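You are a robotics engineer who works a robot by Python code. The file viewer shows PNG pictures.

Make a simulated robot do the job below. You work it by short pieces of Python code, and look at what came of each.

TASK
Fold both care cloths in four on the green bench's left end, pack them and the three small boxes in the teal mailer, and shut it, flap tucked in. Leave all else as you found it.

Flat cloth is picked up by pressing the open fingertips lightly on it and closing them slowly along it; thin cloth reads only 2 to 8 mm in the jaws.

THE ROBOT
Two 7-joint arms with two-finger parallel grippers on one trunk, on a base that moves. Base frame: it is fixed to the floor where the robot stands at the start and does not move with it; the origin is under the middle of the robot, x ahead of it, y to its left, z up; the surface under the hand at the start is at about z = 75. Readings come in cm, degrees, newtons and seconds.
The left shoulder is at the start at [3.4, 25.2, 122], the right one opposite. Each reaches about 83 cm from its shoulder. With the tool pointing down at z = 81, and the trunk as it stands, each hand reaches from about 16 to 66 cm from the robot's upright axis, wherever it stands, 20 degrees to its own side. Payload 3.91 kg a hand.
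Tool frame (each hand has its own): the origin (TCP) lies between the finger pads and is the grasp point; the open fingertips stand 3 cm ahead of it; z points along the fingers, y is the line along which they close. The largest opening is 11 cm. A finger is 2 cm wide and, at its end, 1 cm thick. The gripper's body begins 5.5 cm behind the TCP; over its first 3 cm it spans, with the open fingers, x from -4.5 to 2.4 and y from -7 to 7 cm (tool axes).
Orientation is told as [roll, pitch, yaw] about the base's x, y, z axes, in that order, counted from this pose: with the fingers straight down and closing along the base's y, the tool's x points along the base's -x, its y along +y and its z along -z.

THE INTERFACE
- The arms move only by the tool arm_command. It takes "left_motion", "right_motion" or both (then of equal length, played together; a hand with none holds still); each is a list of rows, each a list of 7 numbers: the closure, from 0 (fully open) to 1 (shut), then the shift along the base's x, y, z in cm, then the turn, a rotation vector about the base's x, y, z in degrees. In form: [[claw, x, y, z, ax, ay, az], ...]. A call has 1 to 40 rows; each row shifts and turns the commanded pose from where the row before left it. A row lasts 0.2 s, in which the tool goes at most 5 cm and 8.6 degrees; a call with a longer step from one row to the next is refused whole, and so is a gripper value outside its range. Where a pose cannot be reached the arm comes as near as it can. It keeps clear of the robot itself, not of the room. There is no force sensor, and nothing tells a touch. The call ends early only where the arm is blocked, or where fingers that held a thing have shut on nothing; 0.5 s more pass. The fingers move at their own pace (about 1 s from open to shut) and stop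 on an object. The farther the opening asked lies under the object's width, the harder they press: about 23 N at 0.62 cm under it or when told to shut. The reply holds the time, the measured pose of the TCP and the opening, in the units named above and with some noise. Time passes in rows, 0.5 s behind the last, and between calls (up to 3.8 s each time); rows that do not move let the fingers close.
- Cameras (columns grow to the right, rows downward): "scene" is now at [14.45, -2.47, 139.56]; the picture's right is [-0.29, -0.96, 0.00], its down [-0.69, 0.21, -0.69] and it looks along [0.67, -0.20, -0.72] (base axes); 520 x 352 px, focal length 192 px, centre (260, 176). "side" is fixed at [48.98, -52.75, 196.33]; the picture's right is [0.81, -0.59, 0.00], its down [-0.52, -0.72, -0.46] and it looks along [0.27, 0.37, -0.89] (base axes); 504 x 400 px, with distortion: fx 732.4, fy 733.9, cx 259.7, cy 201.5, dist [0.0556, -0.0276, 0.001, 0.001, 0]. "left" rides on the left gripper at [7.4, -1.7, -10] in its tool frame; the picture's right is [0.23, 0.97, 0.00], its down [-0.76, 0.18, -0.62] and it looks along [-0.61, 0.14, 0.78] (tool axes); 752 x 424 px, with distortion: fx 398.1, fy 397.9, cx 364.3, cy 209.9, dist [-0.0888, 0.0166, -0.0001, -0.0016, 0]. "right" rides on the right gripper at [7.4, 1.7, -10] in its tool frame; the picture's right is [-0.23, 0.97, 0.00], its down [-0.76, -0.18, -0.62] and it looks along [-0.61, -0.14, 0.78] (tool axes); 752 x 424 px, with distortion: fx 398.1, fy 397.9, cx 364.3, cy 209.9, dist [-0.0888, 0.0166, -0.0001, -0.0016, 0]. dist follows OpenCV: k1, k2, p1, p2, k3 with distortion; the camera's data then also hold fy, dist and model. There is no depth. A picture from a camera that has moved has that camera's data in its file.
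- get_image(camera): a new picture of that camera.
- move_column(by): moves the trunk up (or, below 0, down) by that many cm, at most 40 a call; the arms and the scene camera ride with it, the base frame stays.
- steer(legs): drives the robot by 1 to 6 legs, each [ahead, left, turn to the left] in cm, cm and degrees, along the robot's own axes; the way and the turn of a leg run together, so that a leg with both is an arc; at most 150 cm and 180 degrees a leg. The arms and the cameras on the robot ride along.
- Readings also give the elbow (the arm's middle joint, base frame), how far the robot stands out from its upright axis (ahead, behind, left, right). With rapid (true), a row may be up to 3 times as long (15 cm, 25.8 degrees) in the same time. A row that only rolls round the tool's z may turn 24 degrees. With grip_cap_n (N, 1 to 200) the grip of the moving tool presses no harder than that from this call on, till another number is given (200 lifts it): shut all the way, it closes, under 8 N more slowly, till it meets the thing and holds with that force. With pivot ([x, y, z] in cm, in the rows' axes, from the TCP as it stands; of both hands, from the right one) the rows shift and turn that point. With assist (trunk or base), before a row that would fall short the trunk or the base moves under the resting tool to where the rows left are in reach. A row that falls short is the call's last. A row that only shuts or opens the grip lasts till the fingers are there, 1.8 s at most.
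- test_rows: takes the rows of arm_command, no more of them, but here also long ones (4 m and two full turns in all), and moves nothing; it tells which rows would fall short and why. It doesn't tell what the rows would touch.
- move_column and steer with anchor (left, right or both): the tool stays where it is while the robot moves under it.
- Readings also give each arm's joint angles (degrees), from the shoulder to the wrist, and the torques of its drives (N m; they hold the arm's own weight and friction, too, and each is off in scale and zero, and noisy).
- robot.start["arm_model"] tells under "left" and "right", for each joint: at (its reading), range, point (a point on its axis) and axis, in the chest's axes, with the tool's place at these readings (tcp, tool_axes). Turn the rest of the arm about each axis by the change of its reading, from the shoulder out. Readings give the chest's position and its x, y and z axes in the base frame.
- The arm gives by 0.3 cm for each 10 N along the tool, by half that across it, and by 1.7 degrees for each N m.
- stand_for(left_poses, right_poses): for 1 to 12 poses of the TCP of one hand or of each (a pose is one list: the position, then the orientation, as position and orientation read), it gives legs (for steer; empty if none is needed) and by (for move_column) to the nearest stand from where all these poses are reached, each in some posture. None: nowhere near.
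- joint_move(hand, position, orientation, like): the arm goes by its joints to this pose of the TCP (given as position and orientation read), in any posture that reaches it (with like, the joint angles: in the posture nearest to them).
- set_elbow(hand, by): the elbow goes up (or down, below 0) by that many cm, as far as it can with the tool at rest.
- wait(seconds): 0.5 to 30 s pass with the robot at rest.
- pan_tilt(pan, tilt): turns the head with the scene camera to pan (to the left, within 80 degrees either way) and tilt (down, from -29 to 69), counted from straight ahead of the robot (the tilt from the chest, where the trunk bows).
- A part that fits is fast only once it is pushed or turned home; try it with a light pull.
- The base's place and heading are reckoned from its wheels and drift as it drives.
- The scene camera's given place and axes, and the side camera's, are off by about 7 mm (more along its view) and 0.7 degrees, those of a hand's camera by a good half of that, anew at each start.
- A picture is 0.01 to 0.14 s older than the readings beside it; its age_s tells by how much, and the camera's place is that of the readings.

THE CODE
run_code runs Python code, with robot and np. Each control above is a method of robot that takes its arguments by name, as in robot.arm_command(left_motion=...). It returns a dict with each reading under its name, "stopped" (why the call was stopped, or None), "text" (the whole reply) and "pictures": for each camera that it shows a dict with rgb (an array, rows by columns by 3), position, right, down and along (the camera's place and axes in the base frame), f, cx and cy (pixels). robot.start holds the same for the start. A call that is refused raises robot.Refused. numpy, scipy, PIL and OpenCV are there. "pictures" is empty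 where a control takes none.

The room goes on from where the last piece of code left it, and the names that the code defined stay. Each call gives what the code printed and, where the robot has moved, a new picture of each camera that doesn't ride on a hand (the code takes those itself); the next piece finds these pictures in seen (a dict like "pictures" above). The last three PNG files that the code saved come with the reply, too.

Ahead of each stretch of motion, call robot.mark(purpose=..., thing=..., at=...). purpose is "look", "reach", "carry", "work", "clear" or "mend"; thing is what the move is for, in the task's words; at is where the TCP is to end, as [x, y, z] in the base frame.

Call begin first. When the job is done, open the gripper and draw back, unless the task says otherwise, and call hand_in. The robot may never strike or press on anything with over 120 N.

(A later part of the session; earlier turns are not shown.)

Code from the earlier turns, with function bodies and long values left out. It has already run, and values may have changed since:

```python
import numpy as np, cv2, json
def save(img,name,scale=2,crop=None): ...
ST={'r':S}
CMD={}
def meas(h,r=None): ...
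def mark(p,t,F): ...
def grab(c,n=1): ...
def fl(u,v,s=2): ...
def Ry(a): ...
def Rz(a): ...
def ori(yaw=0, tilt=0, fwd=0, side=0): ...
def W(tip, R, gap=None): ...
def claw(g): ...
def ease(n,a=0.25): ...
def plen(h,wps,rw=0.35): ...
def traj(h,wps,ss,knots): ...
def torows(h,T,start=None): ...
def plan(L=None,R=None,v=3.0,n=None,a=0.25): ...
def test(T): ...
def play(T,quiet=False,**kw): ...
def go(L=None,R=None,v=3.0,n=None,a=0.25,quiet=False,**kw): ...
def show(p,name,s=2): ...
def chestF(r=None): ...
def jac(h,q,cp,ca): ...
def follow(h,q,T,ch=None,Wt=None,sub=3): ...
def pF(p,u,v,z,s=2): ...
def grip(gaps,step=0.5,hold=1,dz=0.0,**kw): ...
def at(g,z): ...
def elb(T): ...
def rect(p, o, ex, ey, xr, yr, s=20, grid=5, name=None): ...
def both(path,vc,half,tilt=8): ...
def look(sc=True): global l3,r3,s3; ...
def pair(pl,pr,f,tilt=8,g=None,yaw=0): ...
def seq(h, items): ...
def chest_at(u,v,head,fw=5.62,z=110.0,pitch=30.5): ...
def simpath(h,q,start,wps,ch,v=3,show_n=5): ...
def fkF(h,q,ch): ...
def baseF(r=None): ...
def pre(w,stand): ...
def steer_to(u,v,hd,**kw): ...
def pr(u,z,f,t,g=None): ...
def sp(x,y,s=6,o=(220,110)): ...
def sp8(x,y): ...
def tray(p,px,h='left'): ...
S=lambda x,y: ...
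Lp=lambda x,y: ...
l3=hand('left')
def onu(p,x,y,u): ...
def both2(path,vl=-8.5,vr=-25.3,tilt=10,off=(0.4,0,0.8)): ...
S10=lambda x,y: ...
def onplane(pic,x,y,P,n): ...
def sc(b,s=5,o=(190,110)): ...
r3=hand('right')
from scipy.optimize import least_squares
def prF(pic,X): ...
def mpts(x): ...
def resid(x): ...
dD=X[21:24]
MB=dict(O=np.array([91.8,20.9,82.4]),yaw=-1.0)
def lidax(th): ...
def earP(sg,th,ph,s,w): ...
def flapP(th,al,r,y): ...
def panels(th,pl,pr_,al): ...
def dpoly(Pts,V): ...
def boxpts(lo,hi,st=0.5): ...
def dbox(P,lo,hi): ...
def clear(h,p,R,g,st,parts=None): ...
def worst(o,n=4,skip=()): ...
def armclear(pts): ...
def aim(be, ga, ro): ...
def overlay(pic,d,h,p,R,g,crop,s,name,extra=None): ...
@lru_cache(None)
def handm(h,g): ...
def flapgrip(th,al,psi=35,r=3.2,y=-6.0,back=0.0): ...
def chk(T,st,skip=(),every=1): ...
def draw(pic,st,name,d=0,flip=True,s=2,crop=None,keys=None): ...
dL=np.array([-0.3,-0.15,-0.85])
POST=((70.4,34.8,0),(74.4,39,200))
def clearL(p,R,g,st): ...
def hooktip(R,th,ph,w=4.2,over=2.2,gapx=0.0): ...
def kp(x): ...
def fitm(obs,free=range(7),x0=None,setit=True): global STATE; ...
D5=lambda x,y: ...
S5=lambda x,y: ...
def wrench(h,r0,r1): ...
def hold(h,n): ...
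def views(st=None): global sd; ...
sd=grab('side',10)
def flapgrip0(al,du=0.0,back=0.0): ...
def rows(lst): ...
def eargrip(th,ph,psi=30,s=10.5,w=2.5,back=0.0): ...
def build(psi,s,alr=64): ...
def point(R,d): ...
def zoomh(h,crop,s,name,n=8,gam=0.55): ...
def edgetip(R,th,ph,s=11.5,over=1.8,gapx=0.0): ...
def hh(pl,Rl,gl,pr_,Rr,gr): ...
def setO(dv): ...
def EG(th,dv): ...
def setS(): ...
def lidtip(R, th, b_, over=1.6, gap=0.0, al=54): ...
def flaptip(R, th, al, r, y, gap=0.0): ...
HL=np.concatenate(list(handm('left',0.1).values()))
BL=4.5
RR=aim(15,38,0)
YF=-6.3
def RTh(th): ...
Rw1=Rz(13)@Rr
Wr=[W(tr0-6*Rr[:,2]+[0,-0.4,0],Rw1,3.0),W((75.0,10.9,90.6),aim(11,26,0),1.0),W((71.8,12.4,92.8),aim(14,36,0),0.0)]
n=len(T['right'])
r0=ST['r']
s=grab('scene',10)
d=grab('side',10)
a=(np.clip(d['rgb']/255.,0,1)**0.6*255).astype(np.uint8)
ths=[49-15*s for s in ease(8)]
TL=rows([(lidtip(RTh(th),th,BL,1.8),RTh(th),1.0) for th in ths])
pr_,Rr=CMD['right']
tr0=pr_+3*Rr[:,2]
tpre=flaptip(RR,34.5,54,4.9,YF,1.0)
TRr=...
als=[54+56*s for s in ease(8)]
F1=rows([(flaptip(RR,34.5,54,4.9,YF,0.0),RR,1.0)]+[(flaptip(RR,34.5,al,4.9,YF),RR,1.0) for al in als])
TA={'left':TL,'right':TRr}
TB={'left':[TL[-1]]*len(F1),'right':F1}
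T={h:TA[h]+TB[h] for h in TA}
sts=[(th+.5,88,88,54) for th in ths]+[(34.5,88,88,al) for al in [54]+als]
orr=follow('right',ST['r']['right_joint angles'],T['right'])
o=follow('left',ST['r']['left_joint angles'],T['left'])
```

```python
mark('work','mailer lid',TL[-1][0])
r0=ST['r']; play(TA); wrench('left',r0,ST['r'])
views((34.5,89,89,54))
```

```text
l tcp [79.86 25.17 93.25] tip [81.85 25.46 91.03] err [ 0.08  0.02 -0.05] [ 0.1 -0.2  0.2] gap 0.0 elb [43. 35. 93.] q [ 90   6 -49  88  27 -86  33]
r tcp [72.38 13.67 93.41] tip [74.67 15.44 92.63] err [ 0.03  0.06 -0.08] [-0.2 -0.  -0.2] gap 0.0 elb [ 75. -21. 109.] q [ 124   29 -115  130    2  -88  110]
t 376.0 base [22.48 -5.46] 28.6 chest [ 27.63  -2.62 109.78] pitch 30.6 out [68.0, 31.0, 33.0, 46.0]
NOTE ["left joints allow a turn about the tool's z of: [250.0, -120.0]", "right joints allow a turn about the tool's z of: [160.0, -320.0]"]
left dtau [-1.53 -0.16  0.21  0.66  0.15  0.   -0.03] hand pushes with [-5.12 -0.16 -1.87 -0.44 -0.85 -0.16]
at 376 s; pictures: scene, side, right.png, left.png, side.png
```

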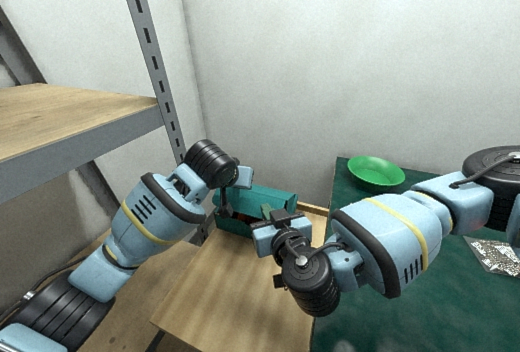

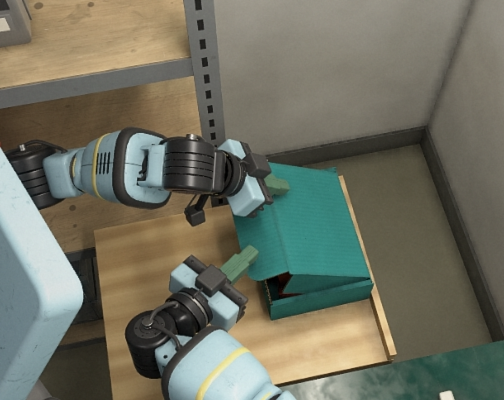

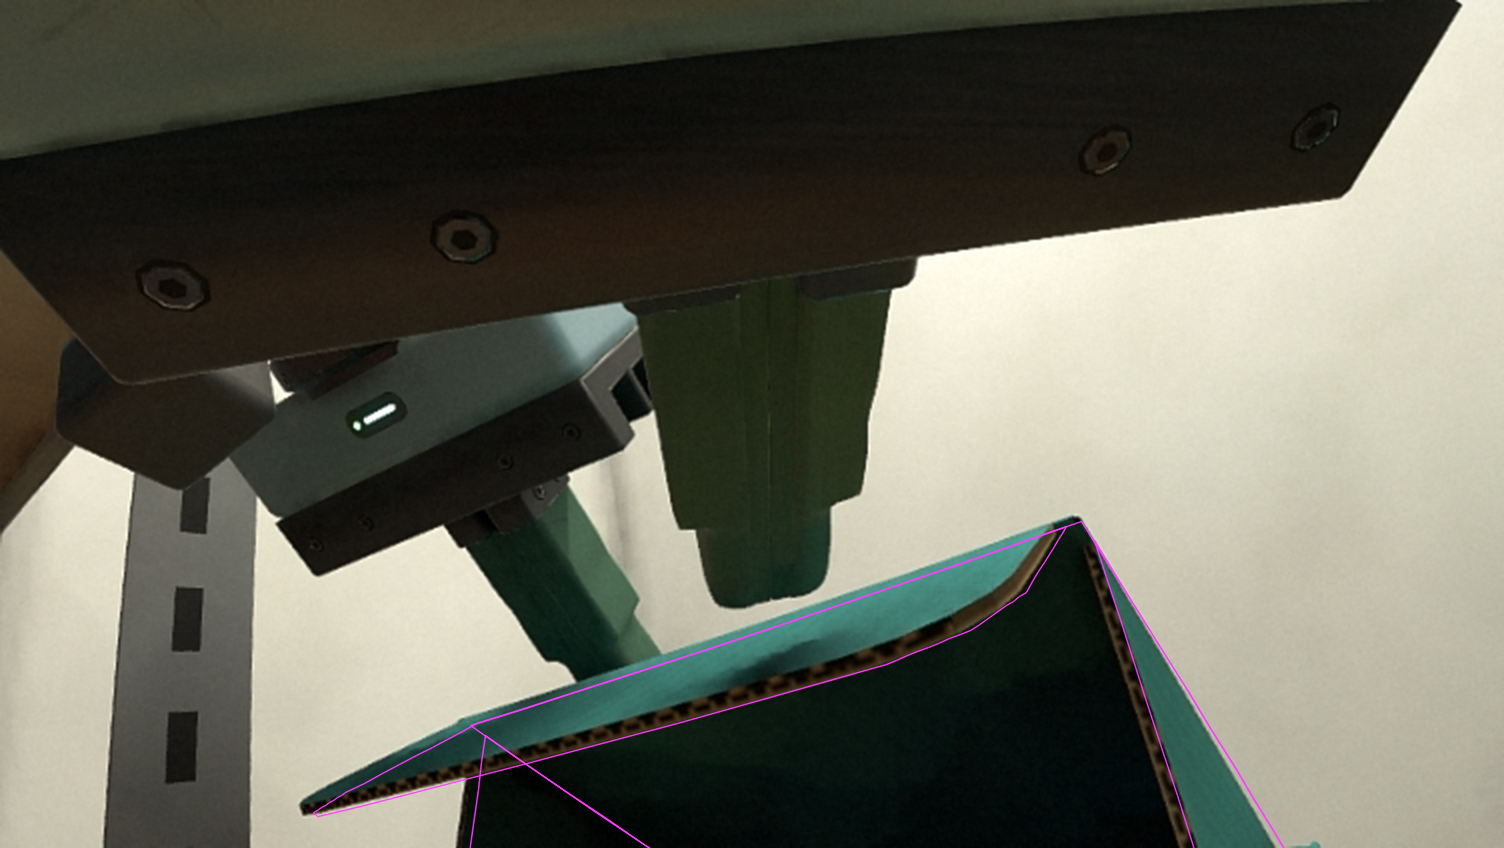

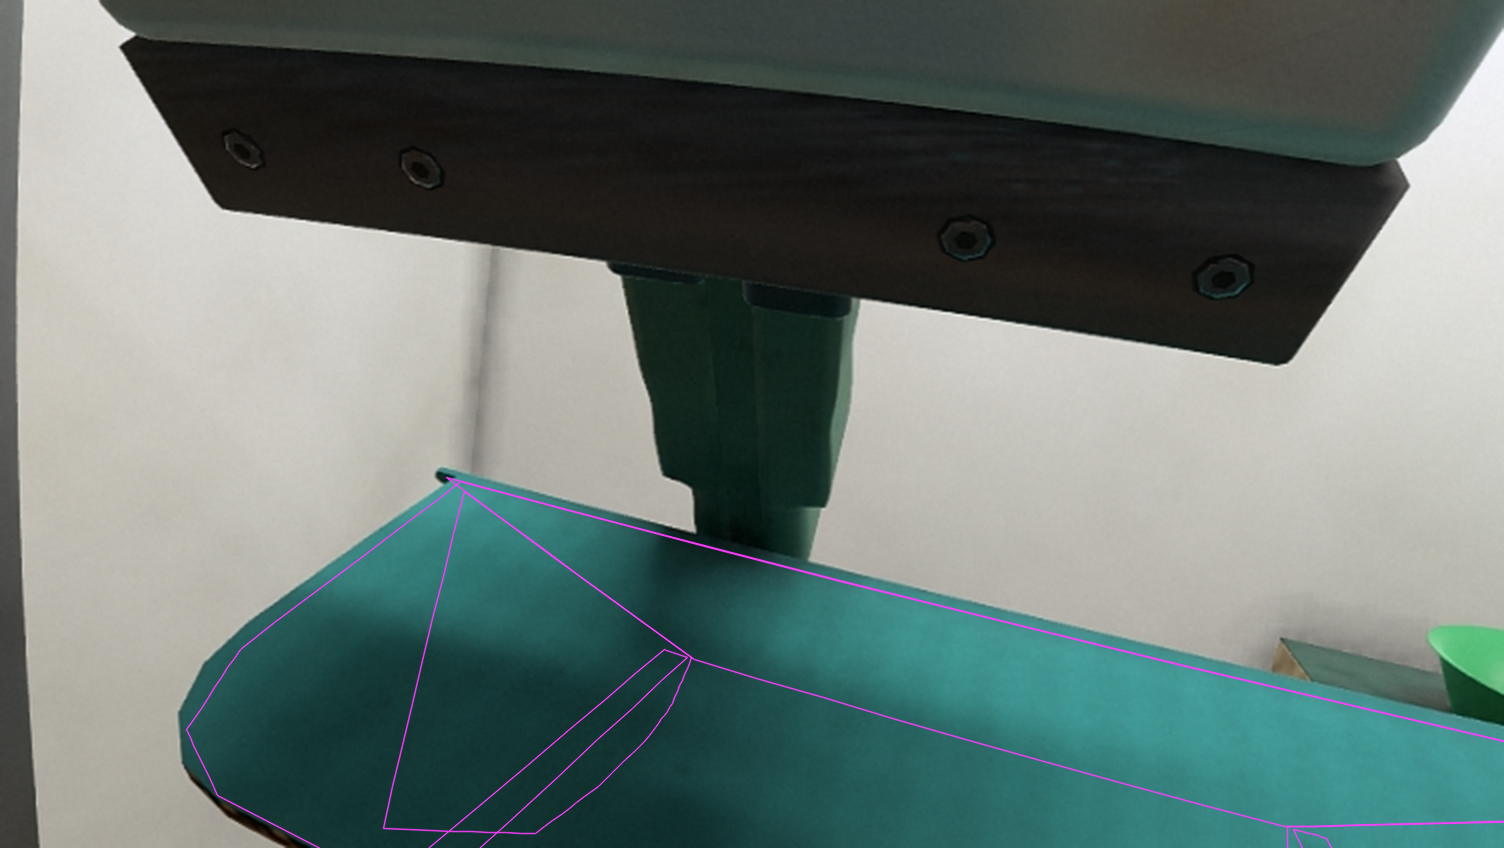

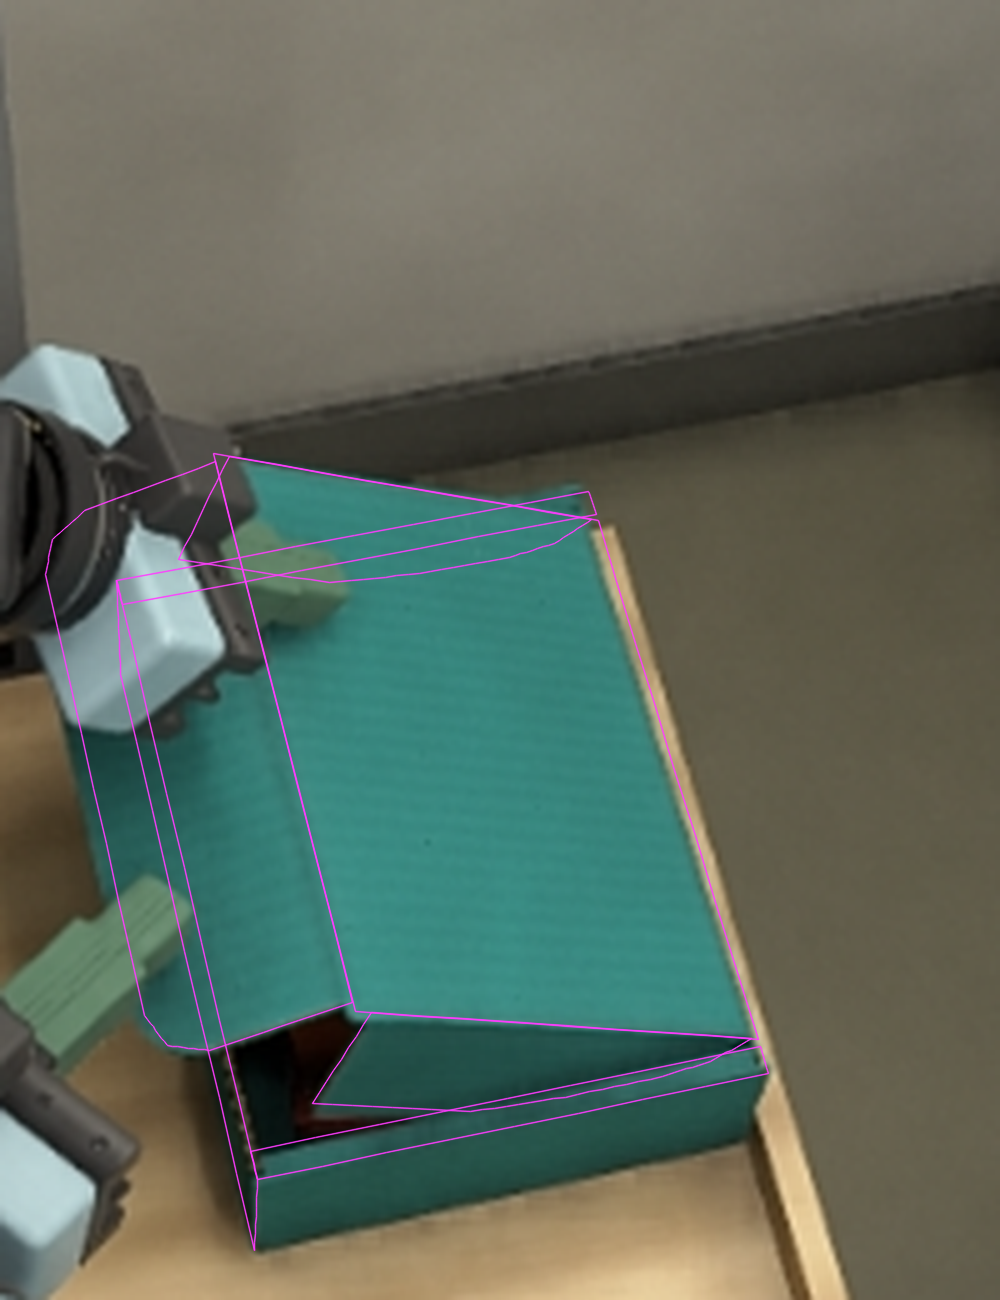

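```python
mark('work','mailer flap',F1[-1][0])
r0=ST['r']; play({'right':F1}); wrench('right',r0,ST['r']); wrench('left',r0,ST['r'])
views((34.5,89,89,110))
```

```text
l tcp [79.79 25.18 93.27] tip [81.78 25.48 91.04] err [ 0.01  0.03 -0.03] [ 0.1 -0.1  0.3] gap 0.0 elb [42. 35. 93.] q [ 90   6 -49  88  27 -86  33]
r tcp [75.17 13.84 88.52] tip [77.45 15.64 87.76] err [-0.26  0.14  0.11] [ 0.1 -0.3  0.3] gap 0.0 elb [ 75. -22. 106.] q [ 119   30 -118  122   -6  -81  112]
t 378.1 base [22.48 -5.46] 28.6 chest [ 27.51  -2.62 109.94] pitch 30.5 out [68.0, 31.0, 33.0, 47.0]
NOTE ["right joints allow a turn about the tool's z of: [160.0, -310.0]"]
right dtau [-0.55  2.91 -1.66 -1.86  0.79 -0.47  0.01] hand pushes with [ 5.61 -3.4  -2.27 -0.1   0.19  0.39]
left dtau [ 1.47 -0.09  0.52  0.52 -0.21  0.33  0.05] hand pushes with [ 0.5   0.23  2.16  0.08 -0.04  0.01]
at 378 s; pictures: scene, side, right.png, left.png, side.png
```

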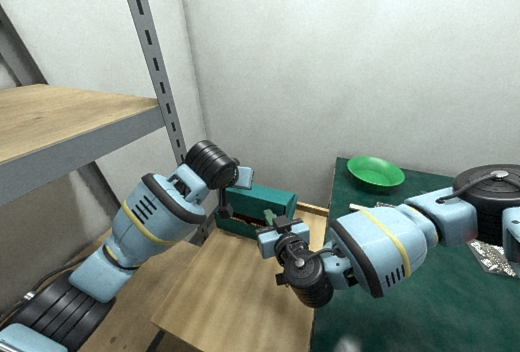

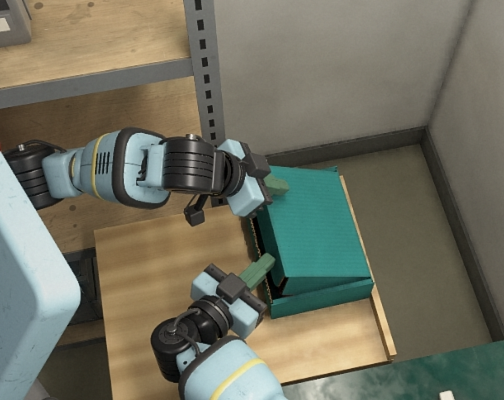

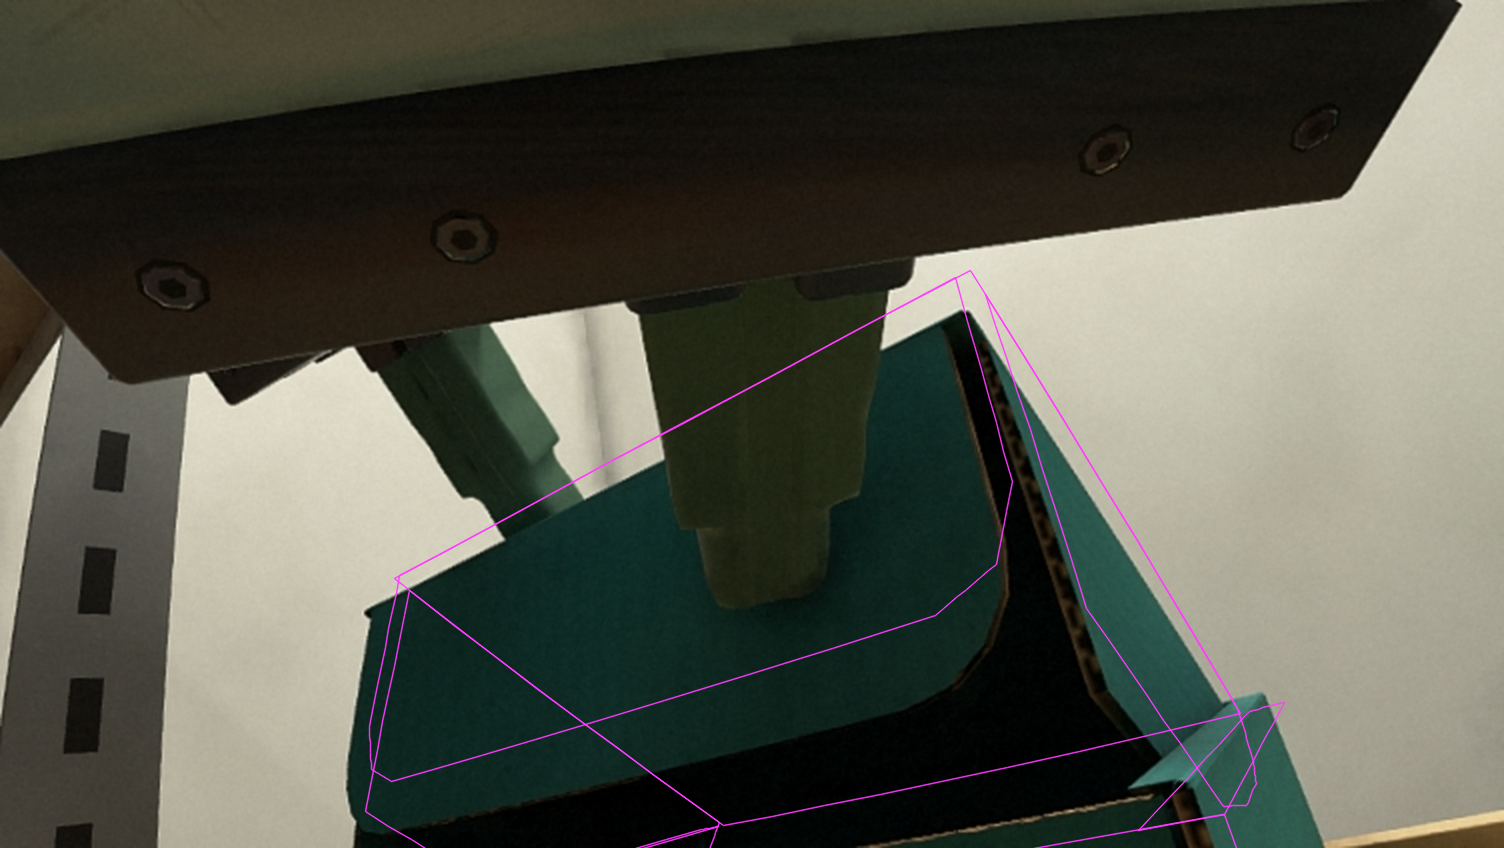

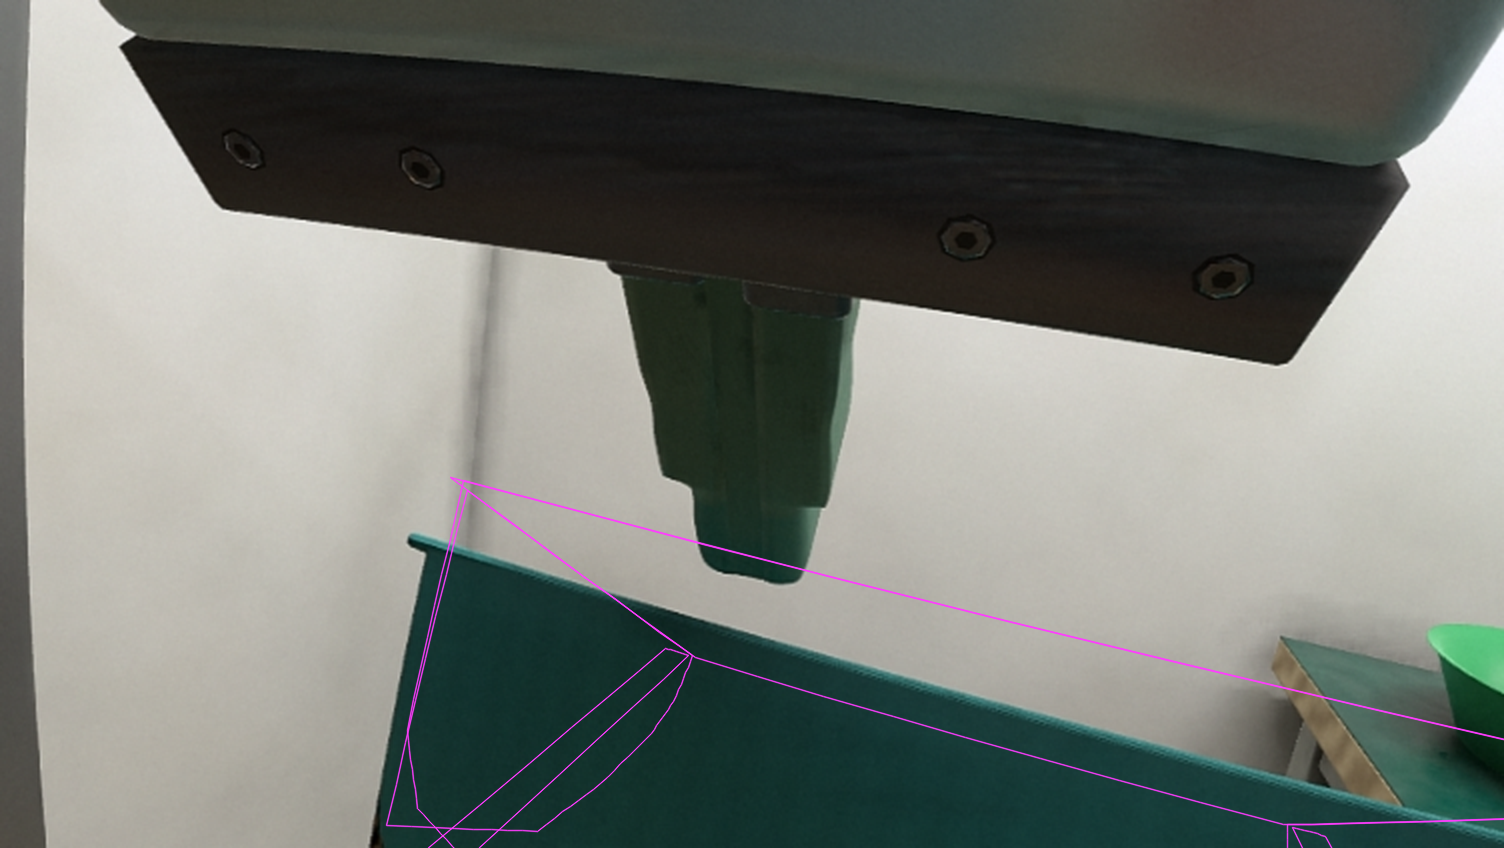

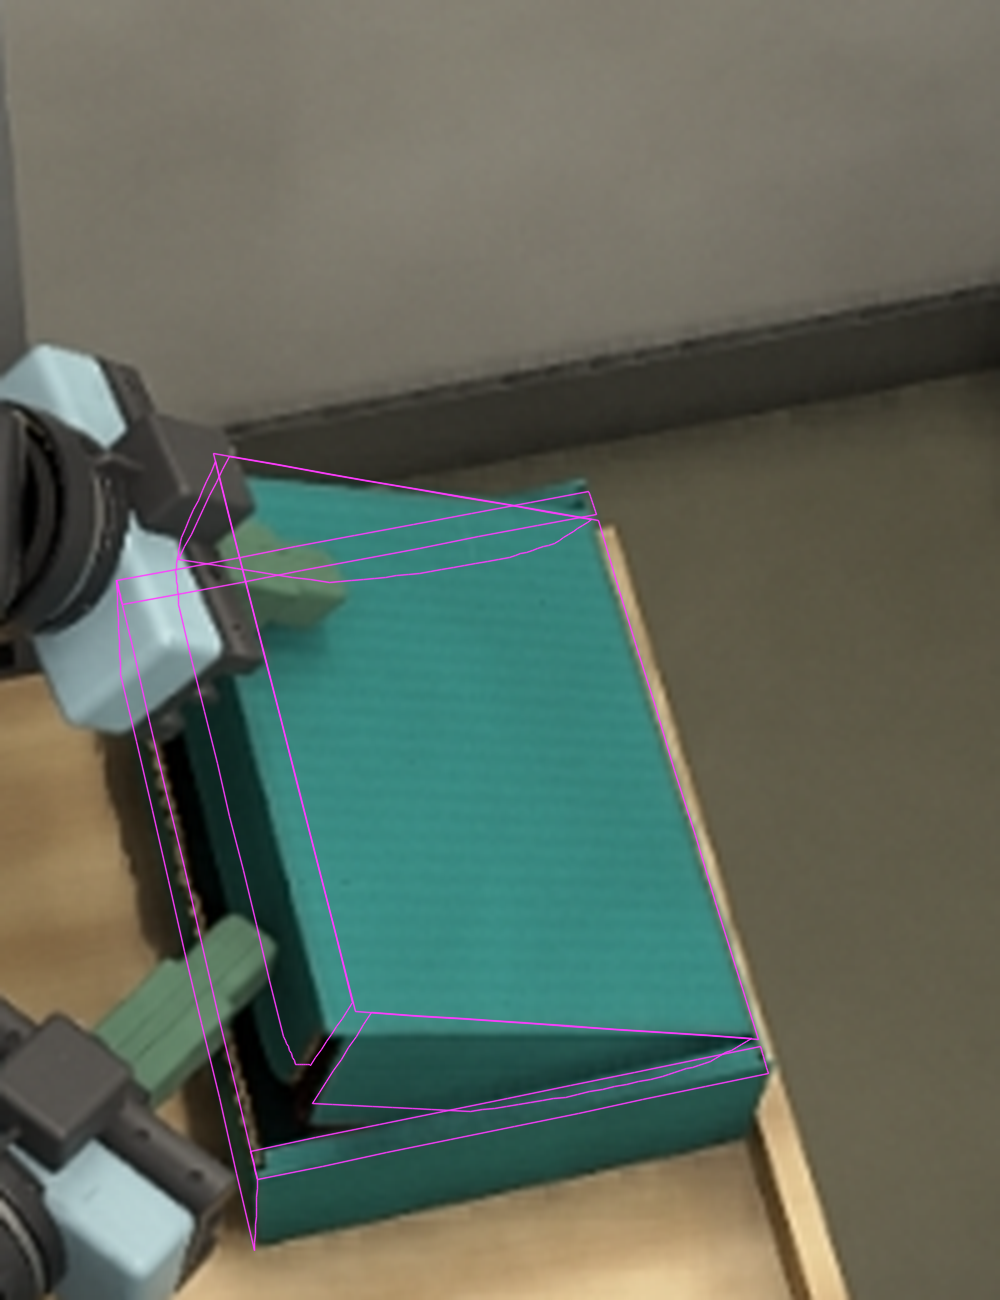

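```python
zoomh('right',(800,560,1400,848),4,'z.png')
obs=[('r','LtL',(368,612)),('r','LtR',(966,316)),('r','FlR',(983,655)),('r','FlL',(356,817)),('r','EtR',(1098,692)),('l','LtL',(412,541)),('d','LtR',D5(338,1036)),('d','FtR',D5(261,1176)),('d','FbR',D5(255,1245)),('d','BtL',D5(586,482)),('r','BtR',(1264,696)),('r','FtR',(1196,787))]
x=fitm(obs,free=[0,1,2,3,6],x0=[94.02,20.88,-0.43,30,89,89,103])
P=kp(x)
for c,k,q in obs:
    pic,d_={'l':(l3,dL),'r':(r3,0),'d':(sd,dD)}[c]; pq=prF(pic,P[k]+d_)
    print(c,k,(pq-(q if c=='d' else fl(*q))).round(1))
draw(r3,tuple(x[3:]),'right.png'); draw(sd,tuple(x[3:]),'side.png',dD,False,5,(220,70,420,330))
```

```text
u,v,yaw,lid,earL,earR,flap [ 94.2  21.2  -0.2  29.7  89.   89.  105.9] rms 1.6
r LtL [-1.8 -2.1]
r LtR [-1.3  0.5]
r FlR [-6.5  5. ]
r FlL [ 3.  -1.4]
r EtR [-1.7 -2.6]
l LtL [ 1.3 -0.1]
d LtR [-0.8 -2.4]
d FtR [ 0.2 -1.3]
d FbR [ 0.8 -0.7]
d BtL [-0.1  0.6]
r BtR [-3.9 -4.5]
r FtR [ -2.3 -14. ]
at 378 s; pictures: z.png, right.png, side.png
```

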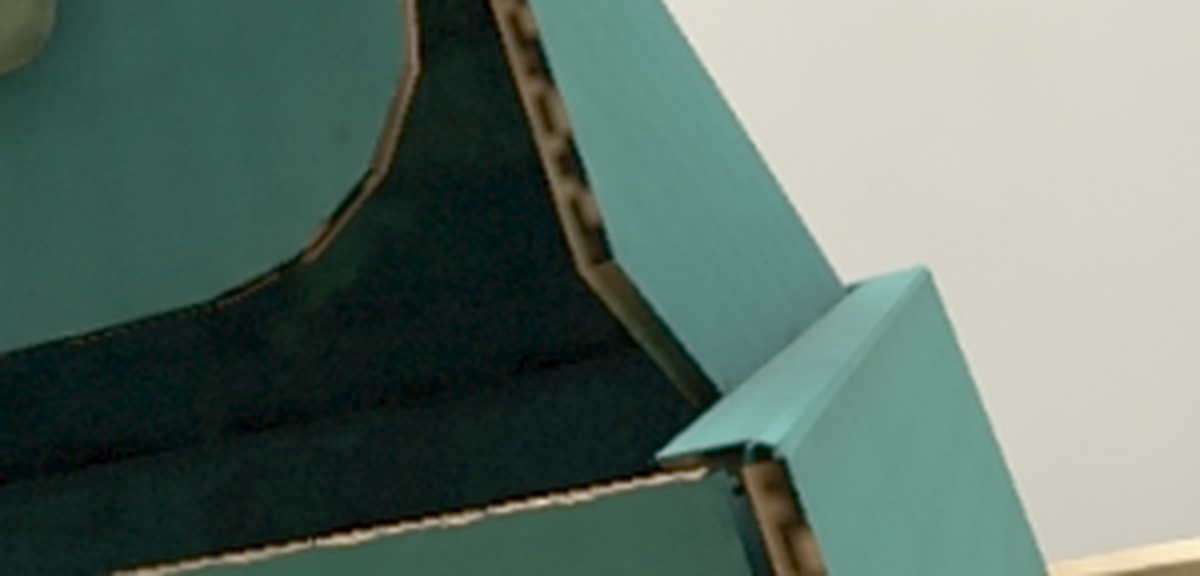

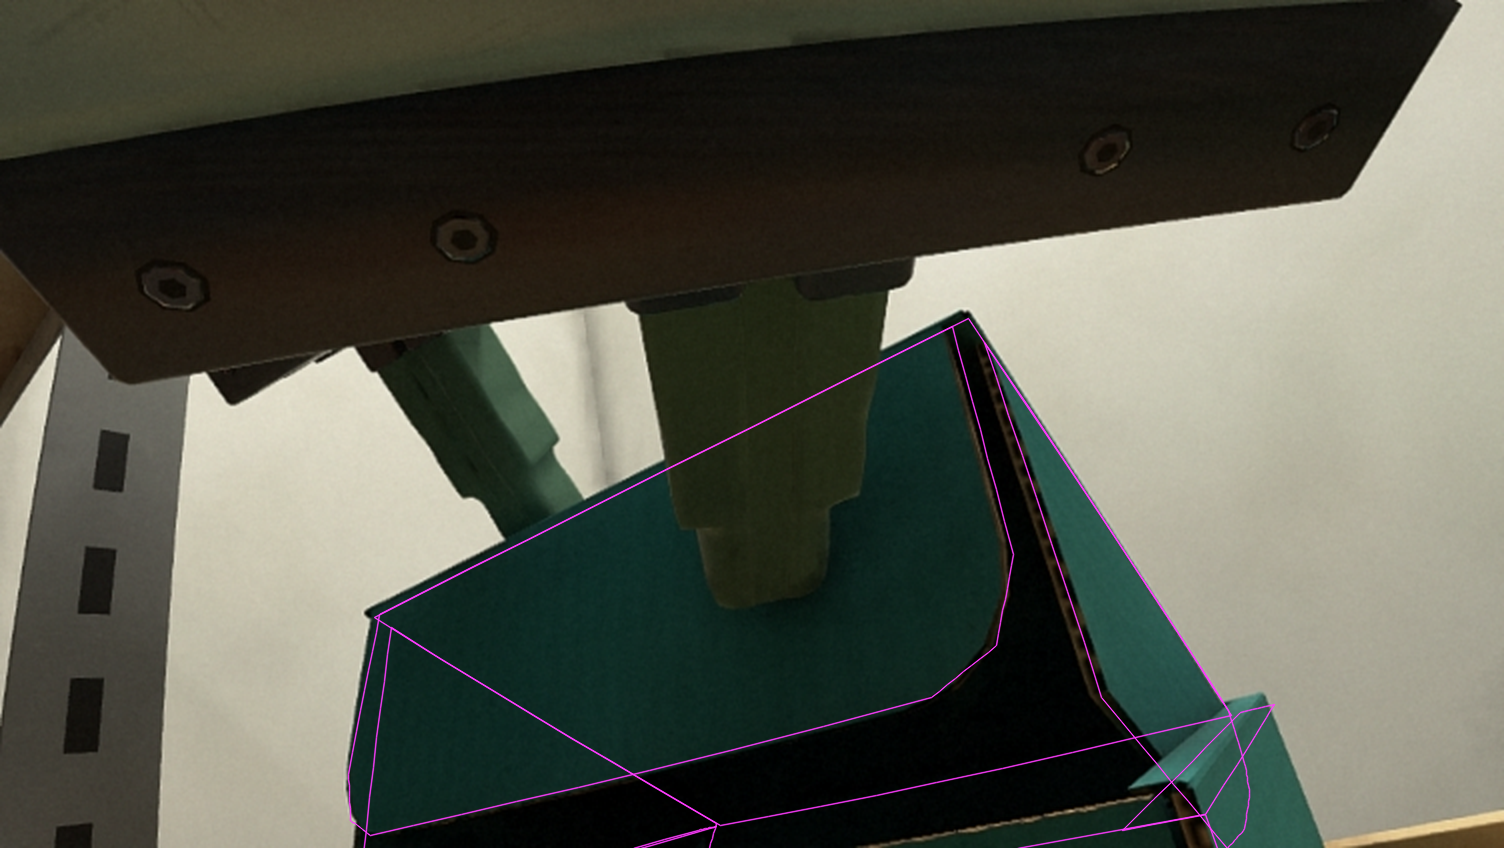

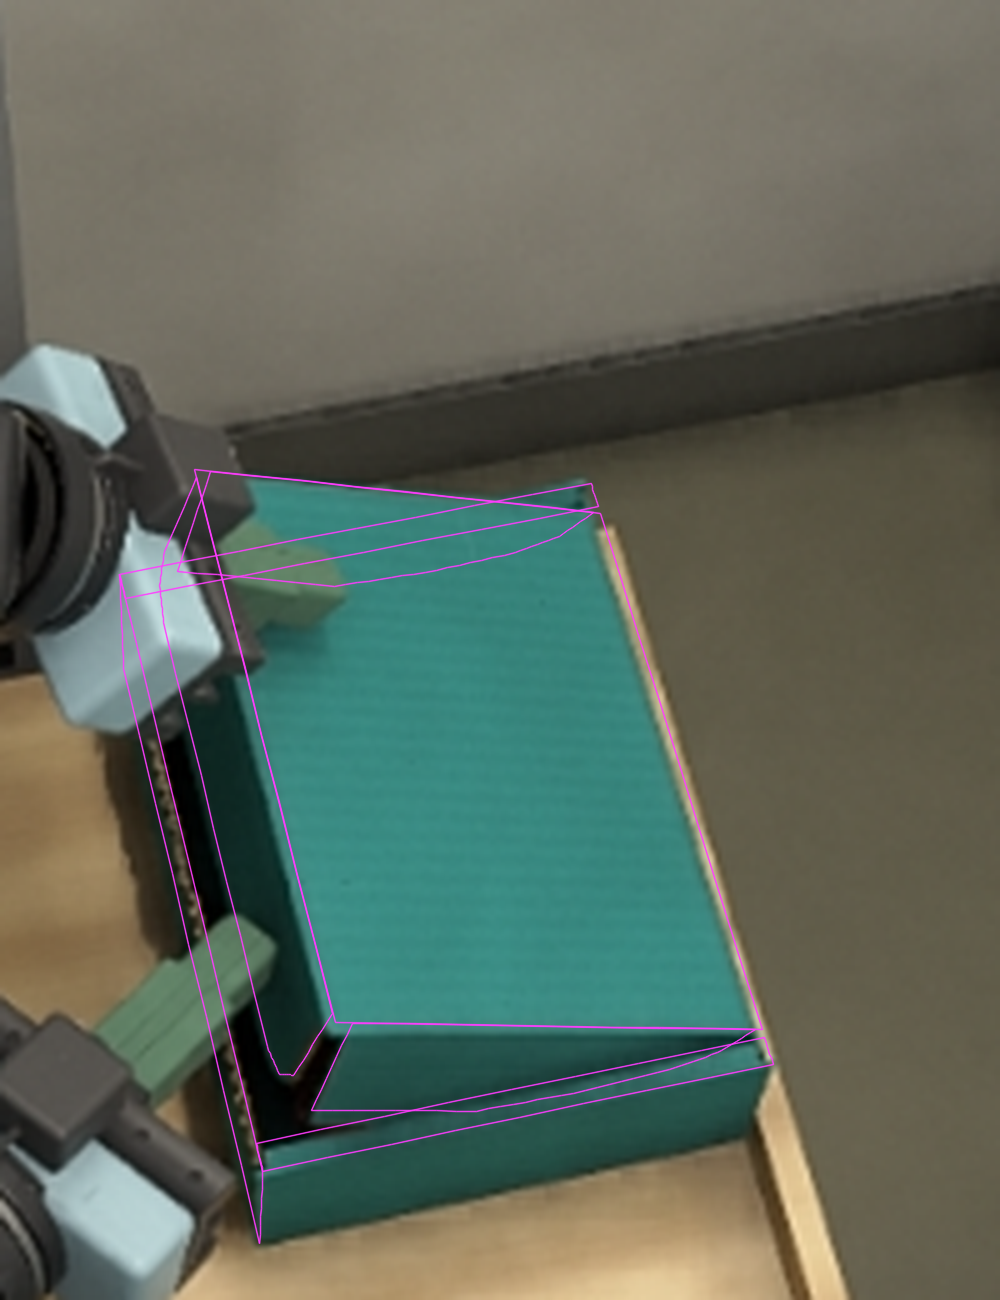

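```python
tm=meas('right'); tm=tm[0]+3*tm[1][:,2]; tc=CMD['right'][0]+3*CMD['right'][1][:,2]
f=least_squares(lambda v: flaptip(RR,29.7,105.9,v[0],v[1],v[2])-tm,[3.5,-6.3,0]).x; print('r,y,gap',f)
off=tc-flaptip(RR,29.7,105.9,f[0],f[1])
def FT(th,al,r=None): return flaptip(RR,th,al,f[0] if r is None else r,f[1])+off
RTL=RTh(34)
def LT(th,al=105,over=1.8): return lidtip(RTL,th,BL-0.3,over,al=al)
for th,al in((25,108.5),(22.4,109),(20,109)):
    t=FT(th,al); print(th,t.round(2),worst(clear('right',t-3*RR[:,2],RR,0.1,(th,89,89,al)),4),'edge',(flapP(th,al,6.6,0)-MB['O']).round(2),hh(LT(th)-3*RTL[:,2],RTL,0.1,t-3*RR[:,2],RR,0.1))
tl0=CMD['left'][0]+3*RTL[:,2]
TL=[((tl0+LT(29.9))/2,RTL,1.0),(LT(29.9),RTL,1.0)]+[(LT(th),RTL,1.0) for th in (28.2,26.3,25)]
TR=[(tc,RR,1.0)]*2+[(FT(th,al),RR,1.0) for th,al in((28.0,107),(26.1,108),(24.8,108.5))]
mark('work','mailer flap',TR[-1][0])
r0=ST['r']; play({'left':rows(TL),'right':rows(TR)}); wrench('right',r0,ST['r']); wrench('left',r0,ST['r'])
views((24.8,89,89,108.5))
```

```text
r,y,gap [ 3.48 -6.38  0.12]
25 [77.38 15.44 85.93] [(('f-', 'flap'), -0.1), (('f+', 'flap'), 0.5), (('f+', 'front'), 2.4), (('f-', 'front'), 2.5)] edge [-16.43   0.07   0.75] 5.8
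22.4 [77.21 15.42 85.05] [(('f-', 'flap'), -0.1), (('f+', 'flap'), 0.5), (('f+', 'front'), 1.6), (('f-', 'front'), 1.6)] edge [-16.39   0.07   0.  ] 6.0
20 [77.06 15.41 84.27] [(('f-', 'flap'), -0.1), (('f+', 'flap'), 0.5), (('f+', 'front'), 0.8), (('f-', 'front'), 0.8)] edge [-16.37   0.07  -0.68] 6.1
l tcp [78.77 25.13 91.13] tip [80.77 25.42 88.91] err [ 0.05  0.02 -0.05] [ 0.1 -0.2  0.2] gap 0.0 elb [41. 36. 92.] q [ 87   7 -50  90  25 -85  34]
r tcp [74.79 13.8  86.7 ] tip [77.06 15.6  85.94] err [-0.29  0.14  0.06] [ 0.1 -0.3  0.5] gap 0.0 elb [ 74. -21. 105.] q [ 117   29 -120  121   -8  -82  114]
t 379.5 base [22.48 -5.46] 28.6 chest [ 27.51  -2.61 109.93] pitch 30.5 out [67.0, 31.0, 34.0, 46.0]
NOTE ["left joints allow a turn about the tool's z of: [260.0, -120.0]", "right joints allow a turn about the tool's z of: [160.0, -310.0]"]
right dtau [ 0.74  0.32 -0.12 -0.3   0.35 -0.44 -0.01] hand pushes with [ 0.18 -0.17  1.65 -0.47  0.08 -0.32]
left dtau [-0.9  -0.27 -0.45 -0.01 -0.01 -0.02  0.  ] hand pushes with [-0.74 -0.92 -1.59  0.06 -0.28  0.1 ]
at 380 s; pictures: scene, side, right.png, left.png, side.png
```

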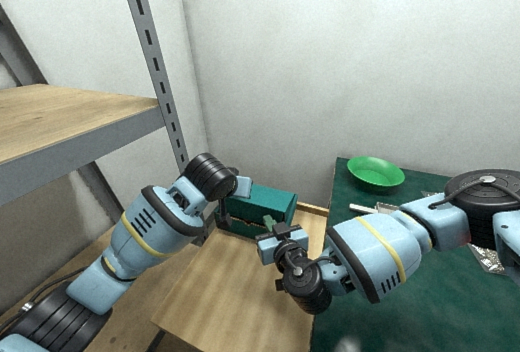

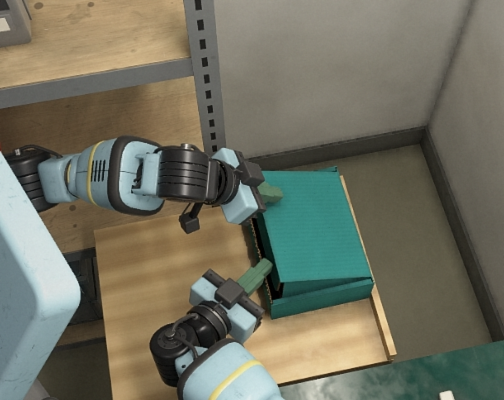

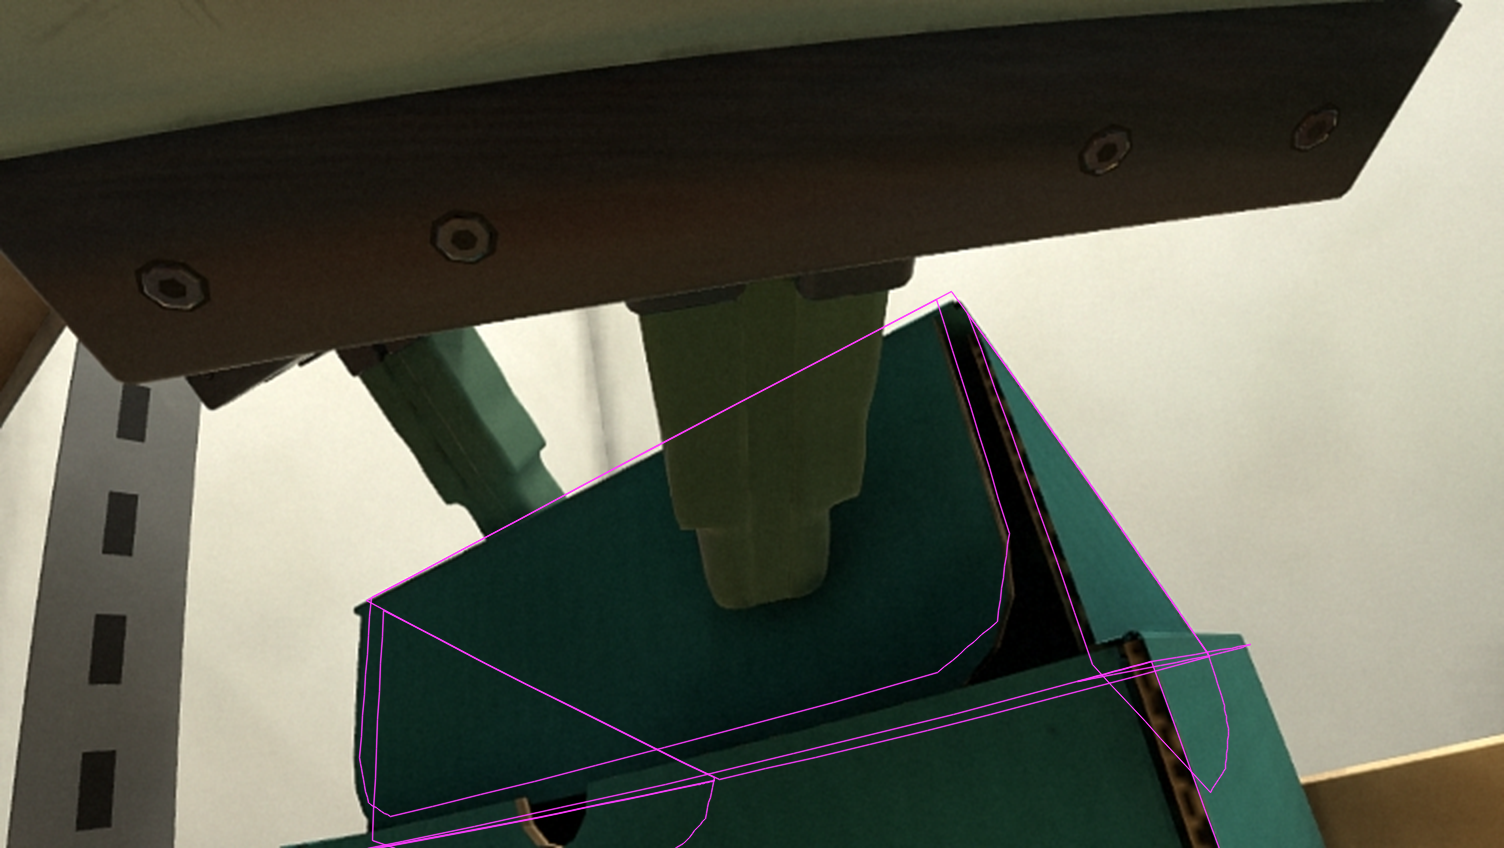

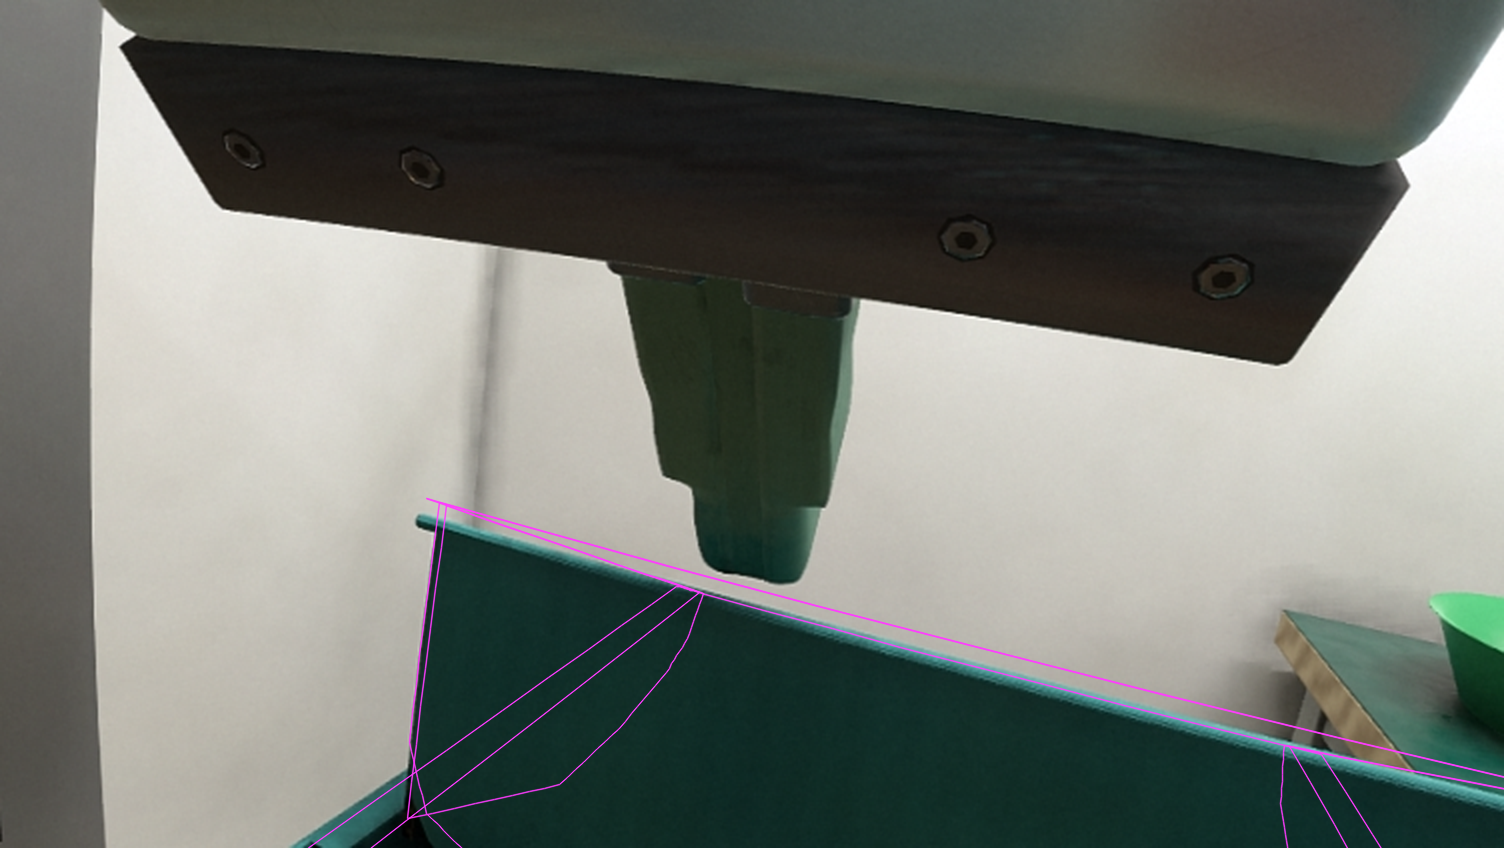

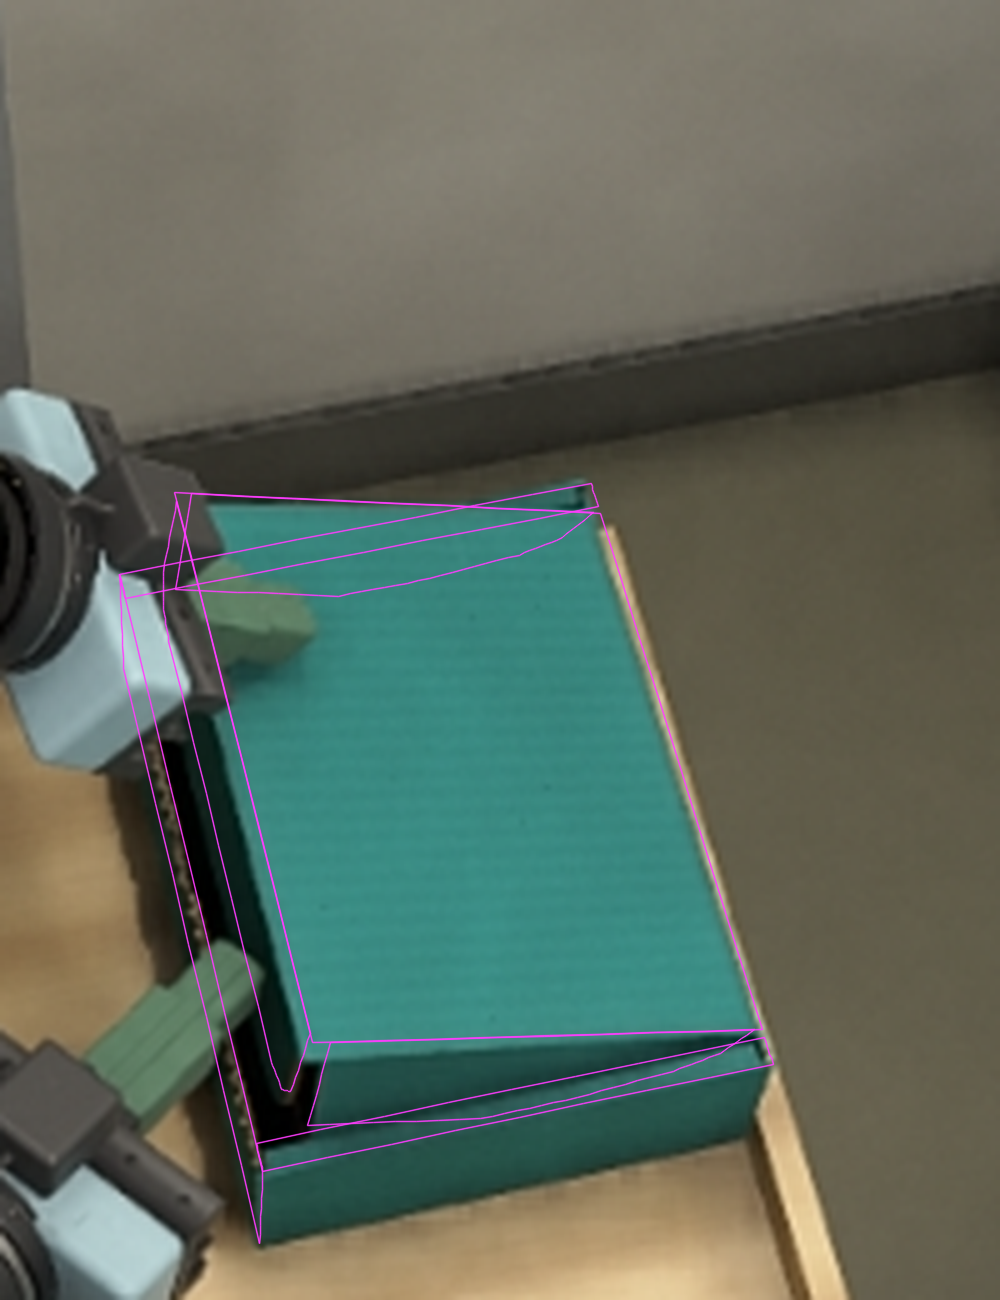

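```python
tA=FT(21.2,108.5)
bk=np.array([-1,-0.25,0.15])
TR=[(FT(23.6,108.5),RR,1.0),(FT(22.3,108.5),RR,1.0),(tA,RR,1.0),(tA+[-0.15,0,-0.1],RR,1.0),(tA+0.7*bk,RR,1.0),(tA+1.8*bk,RR,1.0),(tA+3.2*bk,RR,1.0),(tA+4.0*bk,RR,1.0)]
TL=[(LT(th),RTL,1.0) for th in (23.0,21.3,19.9,18.6,16.8,14.6,12.5,11.3)]
T={'left':rows(TL),'right':rows(TR)}
print([hh(a[0],a[1],0.1,b[0],b[1],0.1) for a,b in zip(T['left'],T['right'])], worst(clear('right',*T['right'][3][:2],0.1,(19,89,89,108)),5), worst(clearL(*T['left'][-1][:2],0.1,(11.3,89,89,98)),8))
mark('work','mailer flap',TL[-1][0])
r0=ST['r']; play(T); wrench('right',r0,ST['r']); wrench('left',r0,ST['r'])
views((11.3,89,89,96))
```

```text
[np.float64(5.8), np.float64(5.8), np.float64(5.9), np.float64(5.7), np.float64(5.6), np.float64(5.4), np.float64(5.3), np.float64(5.3)] [(('f-', 'flap'), -0.1), (('f+', 'flap'), 0.5), (('f+', 'front'), 1.1), (('f-', 'front'), 1.1), (('f-', 'lid'), 2.2)] [(('f+', 'lid'), 0.0), (('f-', 'lid'), 0.0), (('f+', 'flap'), 1.0), (('f-', 'flap'), 1.1), (('f+', 'front'), 3.8), (('f-', 'front'), 3.8), (('body', 'post'), 4.7), (('f+', 'earL'), 4.8)]
l tcp [77.61 25.13 87.56] tip [79.6  25.42 85.33] err [ 0.09  0.01 -0.09] [ 0.1 -0.1  0.2] gap 0.0 elb [39. 36. 90.] q [ 82   9 -51  92  23 -82  35]
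r tcp [70.88 12.69 86.  ] tip [73.17 14.47 85.23] err [ 0.06  0.05 -0.06] [-0.  -0.1 -0.1] gap 0.0 elb [ 74. -20. 104.] q [ 114   27 -121  126   -9  -90  114]
t 381.5 base [22.48 -5.46] 28.6 chest [ 27.59  -2.64 109.9 ] pitch 30.5 out [66.0, 31.0, 35.0, 45.0]
NOTE ["left joints allow a turn about the tool's z of: [280.0, -120.0]", "right joints allow a turn about the tool's z of: [160.0, -320.0]"]
right dtau [-0.78 -3.62  1.33  2.76 -1.01  0.97 -0.04] hand pushes with [-8.1   2.64  0.99  0.41 -0.23 -0.18]
left dtau [-1.14 -0.31 -0.44 -0.6   0.15 -0.22  0.01] hand pushes with [ 1.2  -0.89 -1.81 -0.05  0.17  0.16]
at 382 s; pictures: scene, side, right.png, left.png, side.png
```

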